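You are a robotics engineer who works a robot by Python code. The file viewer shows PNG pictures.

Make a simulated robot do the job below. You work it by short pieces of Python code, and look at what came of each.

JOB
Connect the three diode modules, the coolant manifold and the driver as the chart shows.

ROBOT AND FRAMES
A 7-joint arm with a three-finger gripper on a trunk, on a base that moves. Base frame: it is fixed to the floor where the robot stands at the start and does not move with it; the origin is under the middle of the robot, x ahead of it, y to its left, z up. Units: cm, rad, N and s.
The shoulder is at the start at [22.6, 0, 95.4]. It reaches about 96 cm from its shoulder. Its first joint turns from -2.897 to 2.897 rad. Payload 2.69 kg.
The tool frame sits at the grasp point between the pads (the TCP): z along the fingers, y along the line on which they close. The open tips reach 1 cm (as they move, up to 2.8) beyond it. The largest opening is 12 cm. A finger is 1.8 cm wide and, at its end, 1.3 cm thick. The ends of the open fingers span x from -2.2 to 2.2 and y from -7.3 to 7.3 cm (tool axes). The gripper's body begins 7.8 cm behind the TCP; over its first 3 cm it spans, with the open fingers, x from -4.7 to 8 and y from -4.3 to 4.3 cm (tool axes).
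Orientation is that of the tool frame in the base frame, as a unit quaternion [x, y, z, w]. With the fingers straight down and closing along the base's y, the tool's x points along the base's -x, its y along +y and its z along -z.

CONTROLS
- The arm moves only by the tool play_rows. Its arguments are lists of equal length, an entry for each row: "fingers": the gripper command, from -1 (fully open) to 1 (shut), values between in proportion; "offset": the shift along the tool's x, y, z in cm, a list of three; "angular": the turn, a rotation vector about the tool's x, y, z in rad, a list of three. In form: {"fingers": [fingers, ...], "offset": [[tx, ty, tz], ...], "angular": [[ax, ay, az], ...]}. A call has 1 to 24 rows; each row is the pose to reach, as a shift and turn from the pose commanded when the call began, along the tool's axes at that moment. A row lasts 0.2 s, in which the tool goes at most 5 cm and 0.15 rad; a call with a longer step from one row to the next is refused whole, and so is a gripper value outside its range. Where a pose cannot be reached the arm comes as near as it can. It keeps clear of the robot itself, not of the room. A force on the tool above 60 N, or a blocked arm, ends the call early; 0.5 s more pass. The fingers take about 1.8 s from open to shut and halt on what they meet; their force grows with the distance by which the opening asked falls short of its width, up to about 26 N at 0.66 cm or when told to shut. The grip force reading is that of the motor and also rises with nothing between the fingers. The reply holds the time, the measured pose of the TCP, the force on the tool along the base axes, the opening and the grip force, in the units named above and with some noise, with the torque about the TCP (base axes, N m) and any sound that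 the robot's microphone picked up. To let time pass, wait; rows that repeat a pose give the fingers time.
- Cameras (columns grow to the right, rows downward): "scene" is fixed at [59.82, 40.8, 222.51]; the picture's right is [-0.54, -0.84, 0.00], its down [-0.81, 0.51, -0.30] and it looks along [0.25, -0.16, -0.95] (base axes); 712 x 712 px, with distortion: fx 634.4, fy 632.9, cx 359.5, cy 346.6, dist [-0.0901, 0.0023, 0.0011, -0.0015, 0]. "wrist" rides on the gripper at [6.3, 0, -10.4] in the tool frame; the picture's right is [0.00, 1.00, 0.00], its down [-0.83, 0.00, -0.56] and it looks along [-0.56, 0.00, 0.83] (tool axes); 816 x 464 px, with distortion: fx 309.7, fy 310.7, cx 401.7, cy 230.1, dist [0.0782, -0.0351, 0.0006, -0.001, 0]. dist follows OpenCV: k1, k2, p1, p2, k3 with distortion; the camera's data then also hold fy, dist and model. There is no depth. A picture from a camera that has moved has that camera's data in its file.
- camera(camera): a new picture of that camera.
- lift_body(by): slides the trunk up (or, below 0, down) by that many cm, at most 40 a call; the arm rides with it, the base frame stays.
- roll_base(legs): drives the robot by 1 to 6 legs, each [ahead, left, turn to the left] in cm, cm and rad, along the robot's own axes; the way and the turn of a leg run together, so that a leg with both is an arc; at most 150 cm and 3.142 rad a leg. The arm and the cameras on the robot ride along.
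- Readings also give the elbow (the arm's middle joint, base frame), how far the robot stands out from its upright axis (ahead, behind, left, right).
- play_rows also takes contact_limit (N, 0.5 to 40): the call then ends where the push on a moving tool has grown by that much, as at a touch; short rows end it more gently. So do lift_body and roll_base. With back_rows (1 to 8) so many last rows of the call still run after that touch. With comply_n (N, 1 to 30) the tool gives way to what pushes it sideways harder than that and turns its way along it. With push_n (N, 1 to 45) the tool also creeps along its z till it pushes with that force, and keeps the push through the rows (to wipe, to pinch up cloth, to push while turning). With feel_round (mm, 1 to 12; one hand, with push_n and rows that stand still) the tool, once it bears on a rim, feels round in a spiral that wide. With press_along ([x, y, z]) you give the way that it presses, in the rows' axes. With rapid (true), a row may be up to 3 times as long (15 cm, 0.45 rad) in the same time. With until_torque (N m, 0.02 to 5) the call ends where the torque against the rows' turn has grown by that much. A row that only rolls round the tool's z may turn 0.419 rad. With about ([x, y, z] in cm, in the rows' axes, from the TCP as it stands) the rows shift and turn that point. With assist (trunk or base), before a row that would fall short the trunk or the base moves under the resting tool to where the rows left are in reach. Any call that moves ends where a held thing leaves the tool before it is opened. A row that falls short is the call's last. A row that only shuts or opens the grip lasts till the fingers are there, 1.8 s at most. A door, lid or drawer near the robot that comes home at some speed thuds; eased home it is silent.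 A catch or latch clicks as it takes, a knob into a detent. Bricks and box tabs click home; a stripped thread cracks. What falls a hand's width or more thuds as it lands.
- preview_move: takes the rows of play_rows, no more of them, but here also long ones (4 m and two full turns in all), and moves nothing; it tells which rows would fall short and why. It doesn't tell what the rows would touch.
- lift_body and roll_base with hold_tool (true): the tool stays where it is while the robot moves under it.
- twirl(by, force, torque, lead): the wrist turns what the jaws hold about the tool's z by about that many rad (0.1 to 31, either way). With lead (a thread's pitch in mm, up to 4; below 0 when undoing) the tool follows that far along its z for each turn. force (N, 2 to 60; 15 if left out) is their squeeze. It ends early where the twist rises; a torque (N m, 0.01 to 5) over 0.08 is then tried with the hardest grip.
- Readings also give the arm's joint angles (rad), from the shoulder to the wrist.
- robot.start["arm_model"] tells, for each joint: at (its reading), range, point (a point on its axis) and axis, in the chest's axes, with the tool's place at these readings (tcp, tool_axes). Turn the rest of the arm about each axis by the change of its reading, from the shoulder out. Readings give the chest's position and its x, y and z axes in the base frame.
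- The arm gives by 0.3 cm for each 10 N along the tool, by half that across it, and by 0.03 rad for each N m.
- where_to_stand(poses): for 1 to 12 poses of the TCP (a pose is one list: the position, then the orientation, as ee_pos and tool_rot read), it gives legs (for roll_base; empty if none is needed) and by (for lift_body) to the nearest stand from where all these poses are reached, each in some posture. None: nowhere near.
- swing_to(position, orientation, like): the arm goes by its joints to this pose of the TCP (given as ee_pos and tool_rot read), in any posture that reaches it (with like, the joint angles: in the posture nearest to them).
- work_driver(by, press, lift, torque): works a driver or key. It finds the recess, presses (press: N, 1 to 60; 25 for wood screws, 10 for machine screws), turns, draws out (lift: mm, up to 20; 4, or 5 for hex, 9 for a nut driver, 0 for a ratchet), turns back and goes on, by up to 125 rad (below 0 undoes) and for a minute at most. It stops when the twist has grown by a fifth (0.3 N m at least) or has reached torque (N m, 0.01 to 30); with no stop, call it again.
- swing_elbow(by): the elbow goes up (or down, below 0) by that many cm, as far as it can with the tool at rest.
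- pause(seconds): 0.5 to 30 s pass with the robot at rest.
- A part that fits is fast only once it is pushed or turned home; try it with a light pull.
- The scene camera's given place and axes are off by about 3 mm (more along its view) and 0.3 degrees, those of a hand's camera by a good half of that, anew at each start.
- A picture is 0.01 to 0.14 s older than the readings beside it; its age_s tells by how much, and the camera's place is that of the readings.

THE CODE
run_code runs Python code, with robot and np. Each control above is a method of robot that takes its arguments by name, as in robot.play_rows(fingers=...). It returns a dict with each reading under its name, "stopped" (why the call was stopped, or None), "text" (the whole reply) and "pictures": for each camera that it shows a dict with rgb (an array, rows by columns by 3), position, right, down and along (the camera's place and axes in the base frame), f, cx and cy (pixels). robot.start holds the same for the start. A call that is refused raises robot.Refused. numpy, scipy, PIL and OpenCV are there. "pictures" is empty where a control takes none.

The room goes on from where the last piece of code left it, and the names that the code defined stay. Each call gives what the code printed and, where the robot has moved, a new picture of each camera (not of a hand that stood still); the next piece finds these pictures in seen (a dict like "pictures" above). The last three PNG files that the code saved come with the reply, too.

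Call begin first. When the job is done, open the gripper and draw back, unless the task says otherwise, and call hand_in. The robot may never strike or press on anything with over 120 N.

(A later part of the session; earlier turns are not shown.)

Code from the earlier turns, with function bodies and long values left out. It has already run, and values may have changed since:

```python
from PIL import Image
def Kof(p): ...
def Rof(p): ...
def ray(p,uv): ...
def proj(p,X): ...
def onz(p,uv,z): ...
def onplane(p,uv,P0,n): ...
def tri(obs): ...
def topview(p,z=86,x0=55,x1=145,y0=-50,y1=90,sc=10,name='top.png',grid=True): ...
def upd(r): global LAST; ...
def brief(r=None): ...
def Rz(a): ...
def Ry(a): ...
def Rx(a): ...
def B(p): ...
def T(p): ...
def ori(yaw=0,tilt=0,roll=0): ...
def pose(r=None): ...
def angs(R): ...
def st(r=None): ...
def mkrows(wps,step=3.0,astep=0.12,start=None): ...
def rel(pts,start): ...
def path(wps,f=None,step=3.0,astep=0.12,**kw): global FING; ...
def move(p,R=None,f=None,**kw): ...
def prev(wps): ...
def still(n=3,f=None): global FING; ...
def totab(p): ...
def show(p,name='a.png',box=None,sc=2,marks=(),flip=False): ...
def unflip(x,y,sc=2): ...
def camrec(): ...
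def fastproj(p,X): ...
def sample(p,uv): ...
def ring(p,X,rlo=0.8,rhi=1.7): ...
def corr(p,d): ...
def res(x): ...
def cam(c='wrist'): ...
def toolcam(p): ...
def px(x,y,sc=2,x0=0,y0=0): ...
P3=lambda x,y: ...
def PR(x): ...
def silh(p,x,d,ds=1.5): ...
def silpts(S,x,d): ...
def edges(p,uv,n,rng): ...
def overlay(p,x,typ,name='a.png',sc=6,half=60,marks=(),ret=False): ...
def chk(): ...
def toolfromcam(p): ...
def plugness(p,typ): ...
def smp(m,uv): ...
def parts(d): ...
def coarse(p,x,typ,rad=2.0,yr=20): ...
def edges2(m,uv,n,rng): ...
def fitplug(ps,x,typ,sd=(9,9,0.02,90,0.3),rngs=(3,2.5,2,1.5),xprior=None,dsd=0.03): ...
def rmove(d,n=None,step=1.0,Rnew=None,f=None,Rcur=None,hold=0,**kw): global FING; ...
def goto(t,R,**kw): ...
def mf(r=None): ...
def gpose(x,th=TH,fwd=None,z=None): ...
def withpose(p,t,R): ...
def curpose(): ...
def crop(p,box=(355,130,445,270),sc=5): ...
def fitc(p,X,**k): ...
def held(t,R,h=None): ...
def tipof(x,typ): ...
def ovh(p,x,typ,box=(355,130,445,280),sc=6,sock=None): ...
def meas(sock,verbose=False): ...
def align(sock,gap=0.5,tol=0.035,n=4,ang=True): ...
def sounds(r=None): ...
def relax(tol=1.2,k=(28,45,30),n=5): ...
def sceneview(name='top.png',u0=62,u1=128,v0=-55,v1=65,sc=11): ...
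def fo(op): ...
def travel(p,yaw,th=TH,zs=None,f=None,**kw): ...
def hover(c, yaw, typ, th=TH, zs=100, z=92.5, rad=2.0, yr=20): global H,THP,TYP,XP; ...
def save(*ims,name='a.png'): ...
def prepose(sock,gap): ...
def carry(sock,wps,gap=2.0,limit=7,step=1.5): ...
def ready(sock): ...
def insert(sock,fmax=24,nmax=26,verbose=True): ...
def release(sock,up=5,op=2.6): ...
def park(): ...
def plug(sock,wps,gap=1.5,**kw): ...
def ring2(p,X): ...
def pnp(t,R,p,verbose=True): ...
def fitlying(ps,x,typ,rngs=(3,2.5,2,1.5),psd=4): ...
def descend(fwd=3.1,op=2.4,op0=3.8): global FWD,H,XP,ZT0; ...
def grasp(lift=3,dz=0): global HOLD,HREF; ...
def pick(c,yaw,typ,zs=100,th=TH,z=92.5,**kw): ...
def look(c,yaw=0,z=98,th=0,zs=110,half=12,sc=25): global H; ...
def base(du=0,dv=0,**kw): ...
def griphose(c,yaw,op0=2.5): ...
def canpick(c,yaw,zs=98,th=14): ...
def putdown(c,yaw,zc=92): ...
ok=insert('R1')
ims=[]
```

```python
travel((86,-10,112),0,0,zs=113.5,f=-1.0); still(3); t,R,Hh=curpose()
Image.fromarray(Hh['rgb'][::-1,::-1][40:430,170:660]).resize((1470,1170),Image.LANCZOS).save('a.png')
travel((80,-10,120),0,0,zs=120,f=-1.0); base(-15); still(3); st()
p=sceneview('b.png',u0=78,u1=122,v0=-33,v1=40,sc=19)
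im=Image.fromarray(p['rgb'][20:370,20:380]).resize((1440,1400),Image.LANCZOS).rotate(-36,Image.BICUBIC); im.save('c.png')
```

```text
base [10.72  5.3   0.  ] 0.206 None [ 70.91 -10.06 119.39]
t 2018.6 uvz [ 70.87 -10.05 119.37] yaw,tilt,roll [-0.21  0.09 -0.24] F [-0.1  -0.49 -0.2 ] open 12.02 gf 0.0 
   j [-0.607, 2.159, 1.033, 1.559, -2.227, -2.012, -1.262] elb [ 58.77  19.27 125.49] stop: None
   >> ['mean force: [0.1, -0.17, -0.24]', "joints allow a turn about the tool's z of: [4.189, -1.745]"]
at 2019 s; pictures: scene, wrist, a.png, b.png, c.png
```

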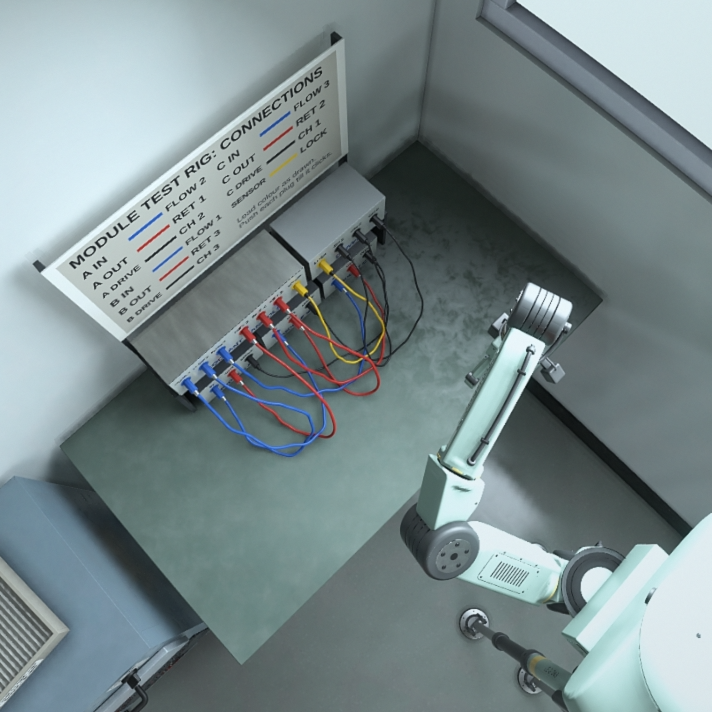

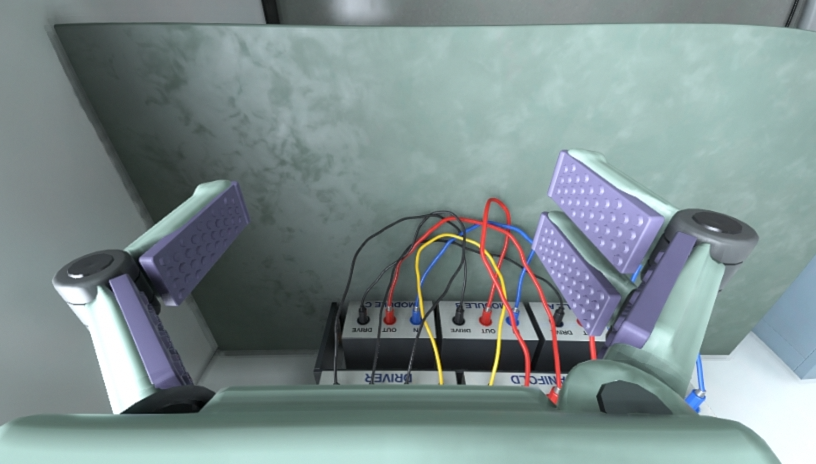

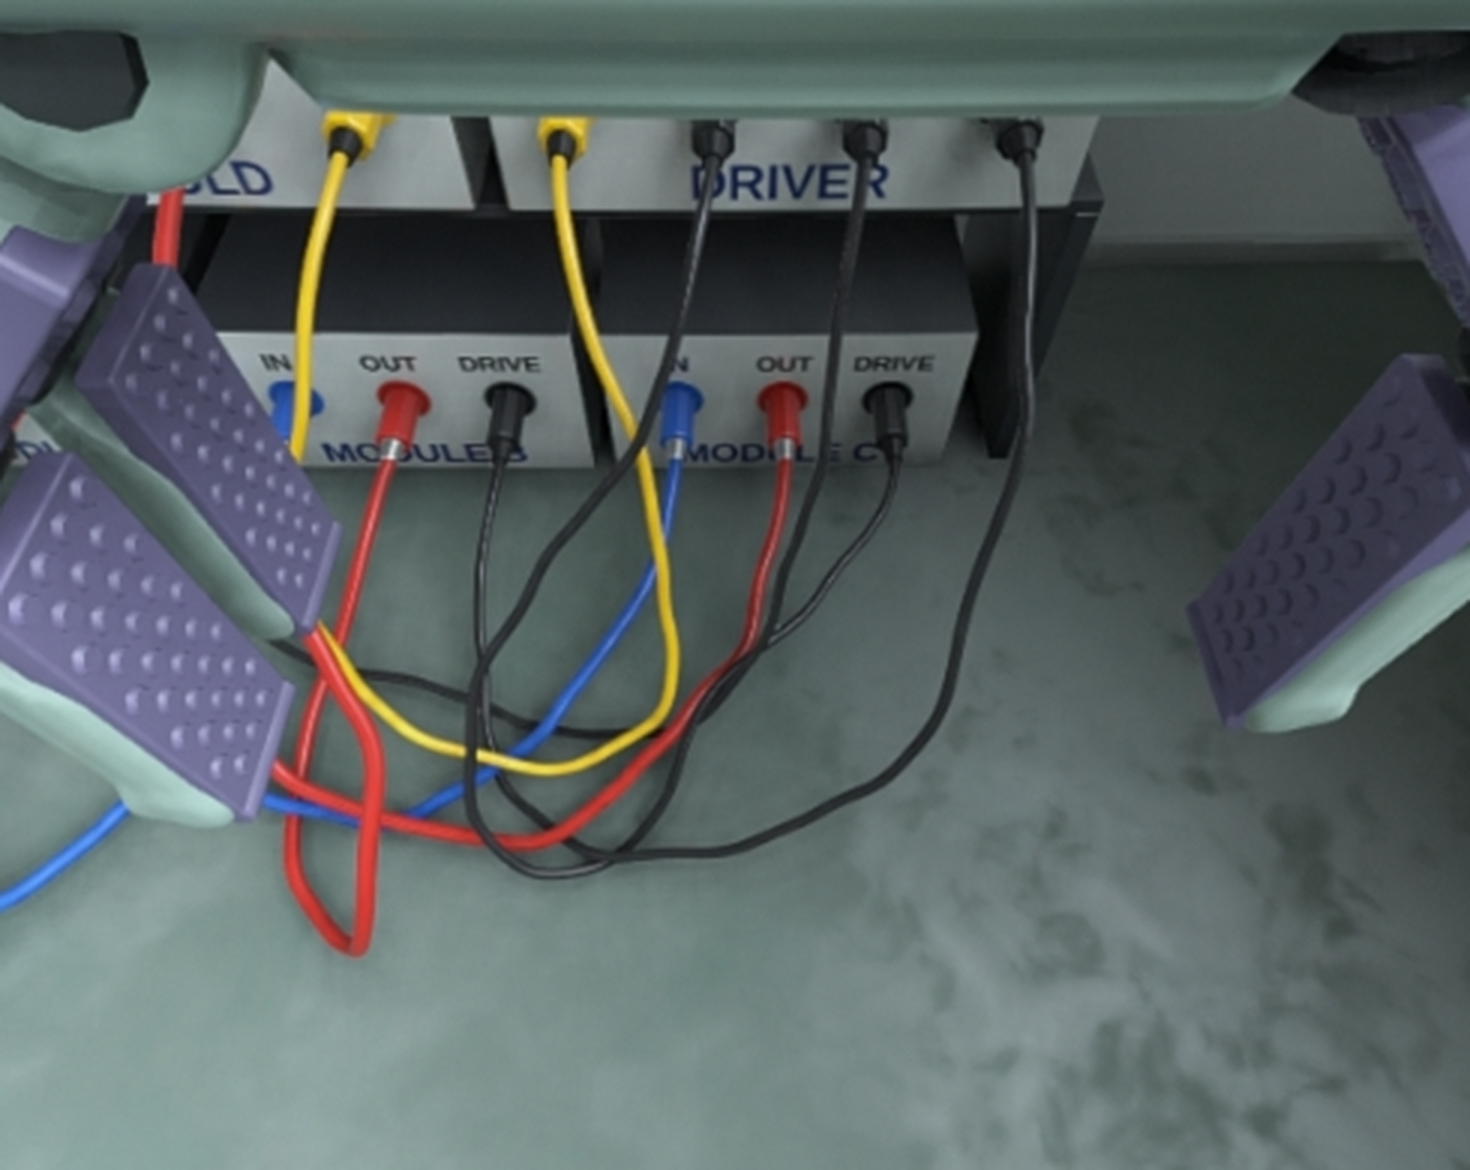

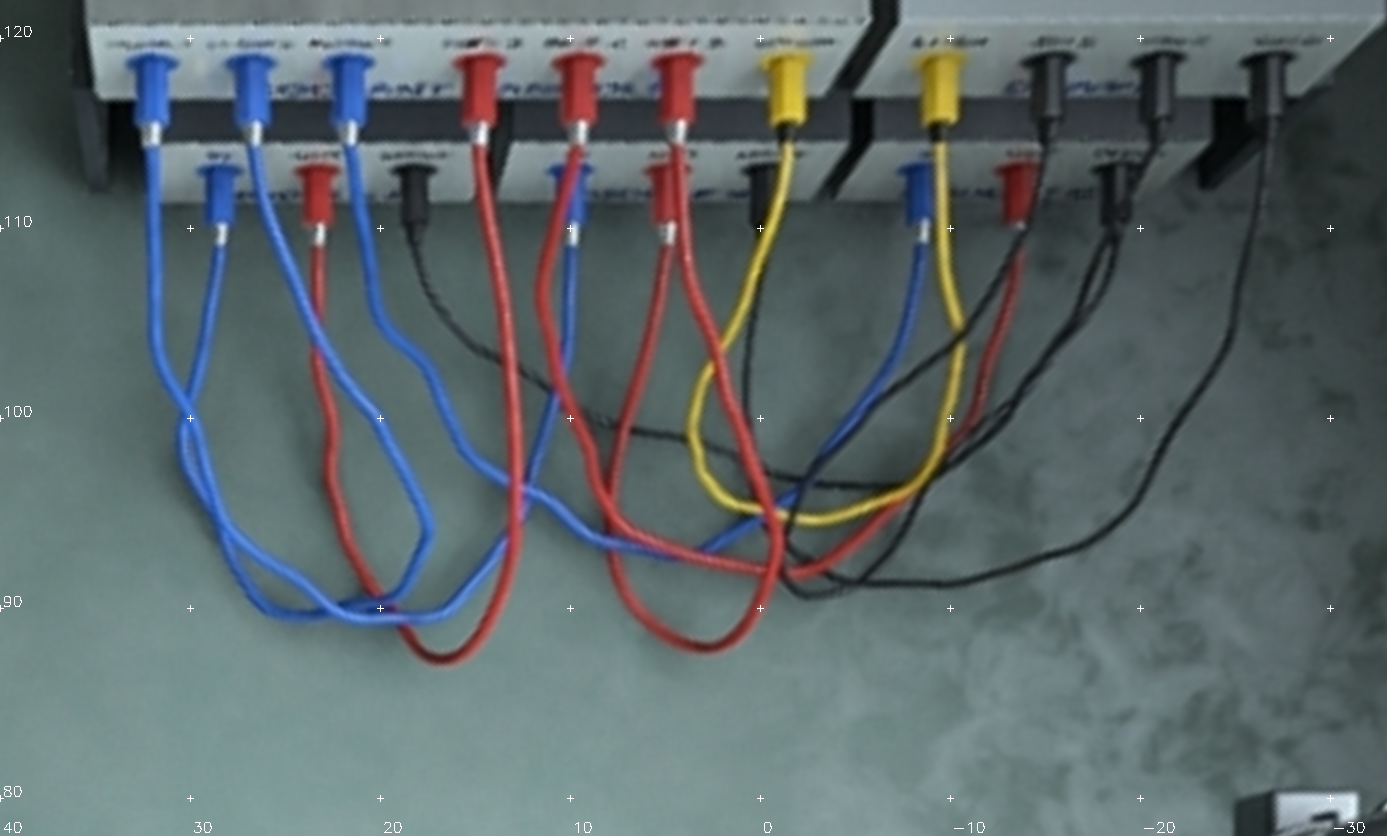

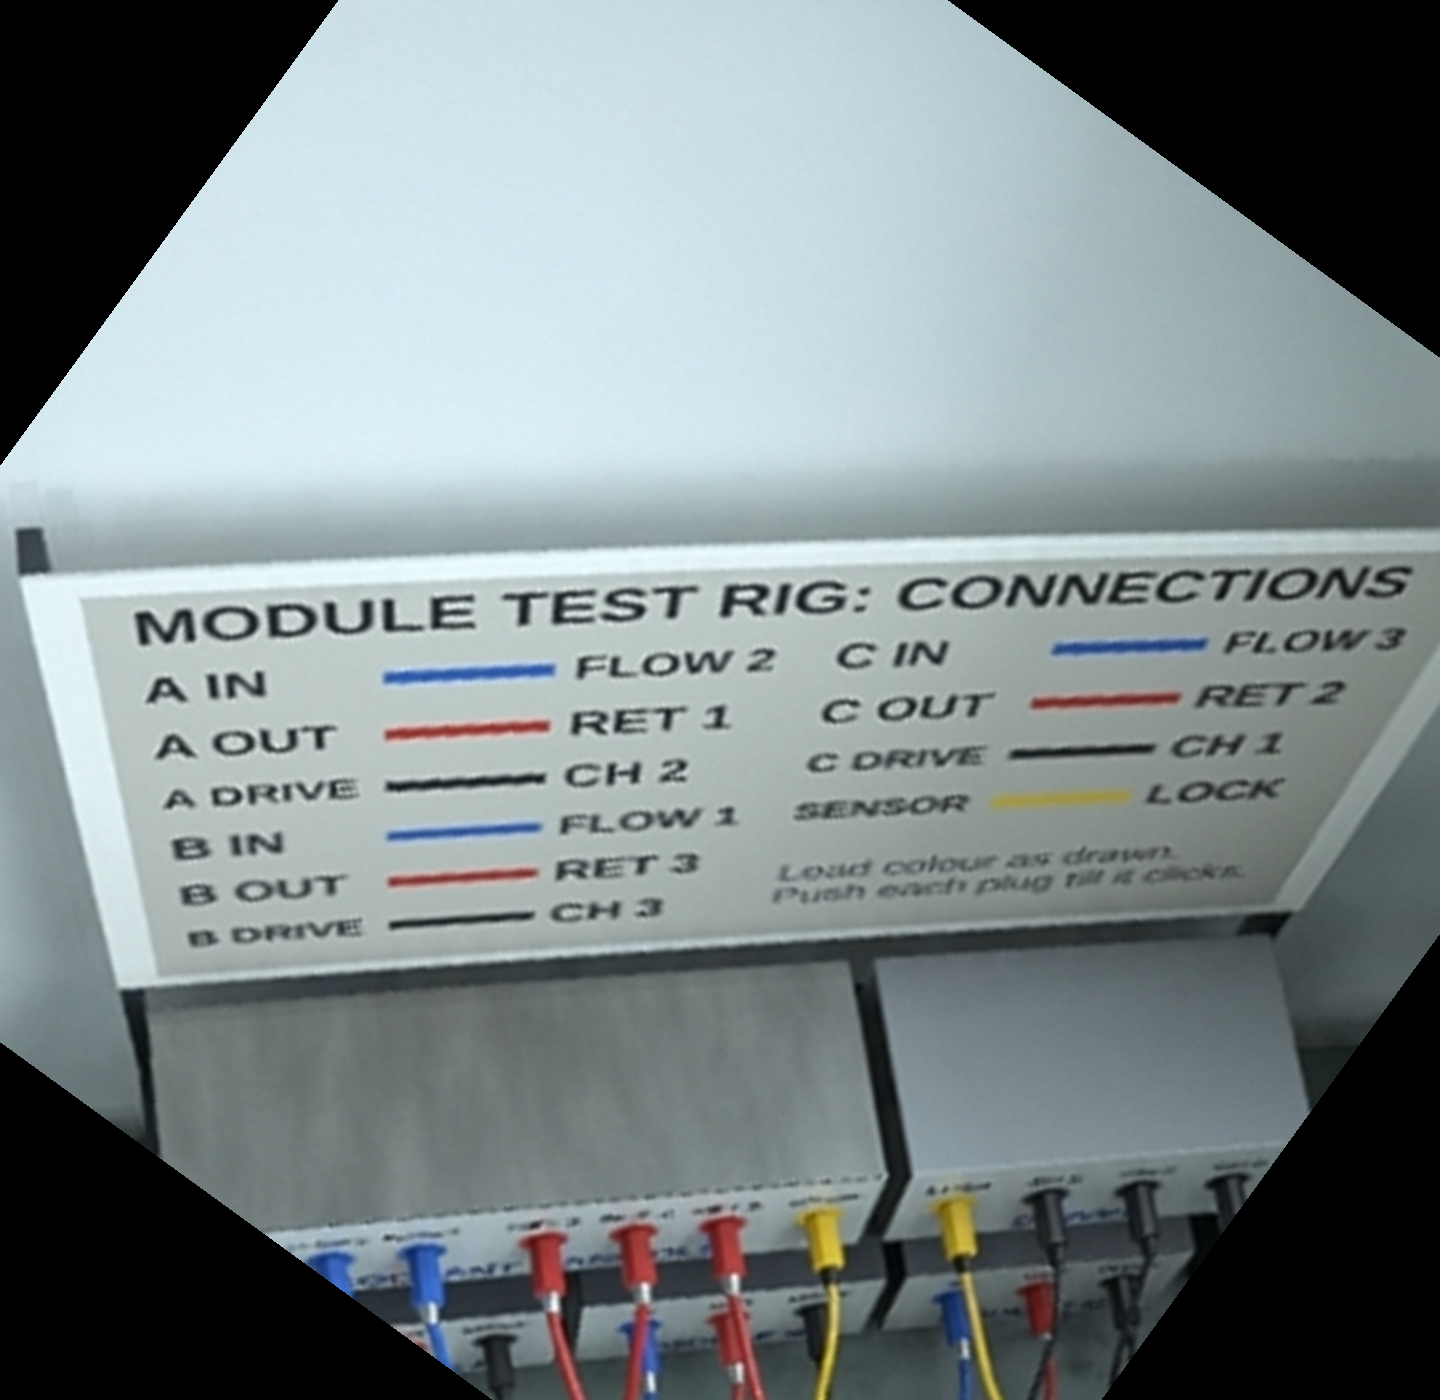

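Request:
hand_in()

```text
Handed in.
```

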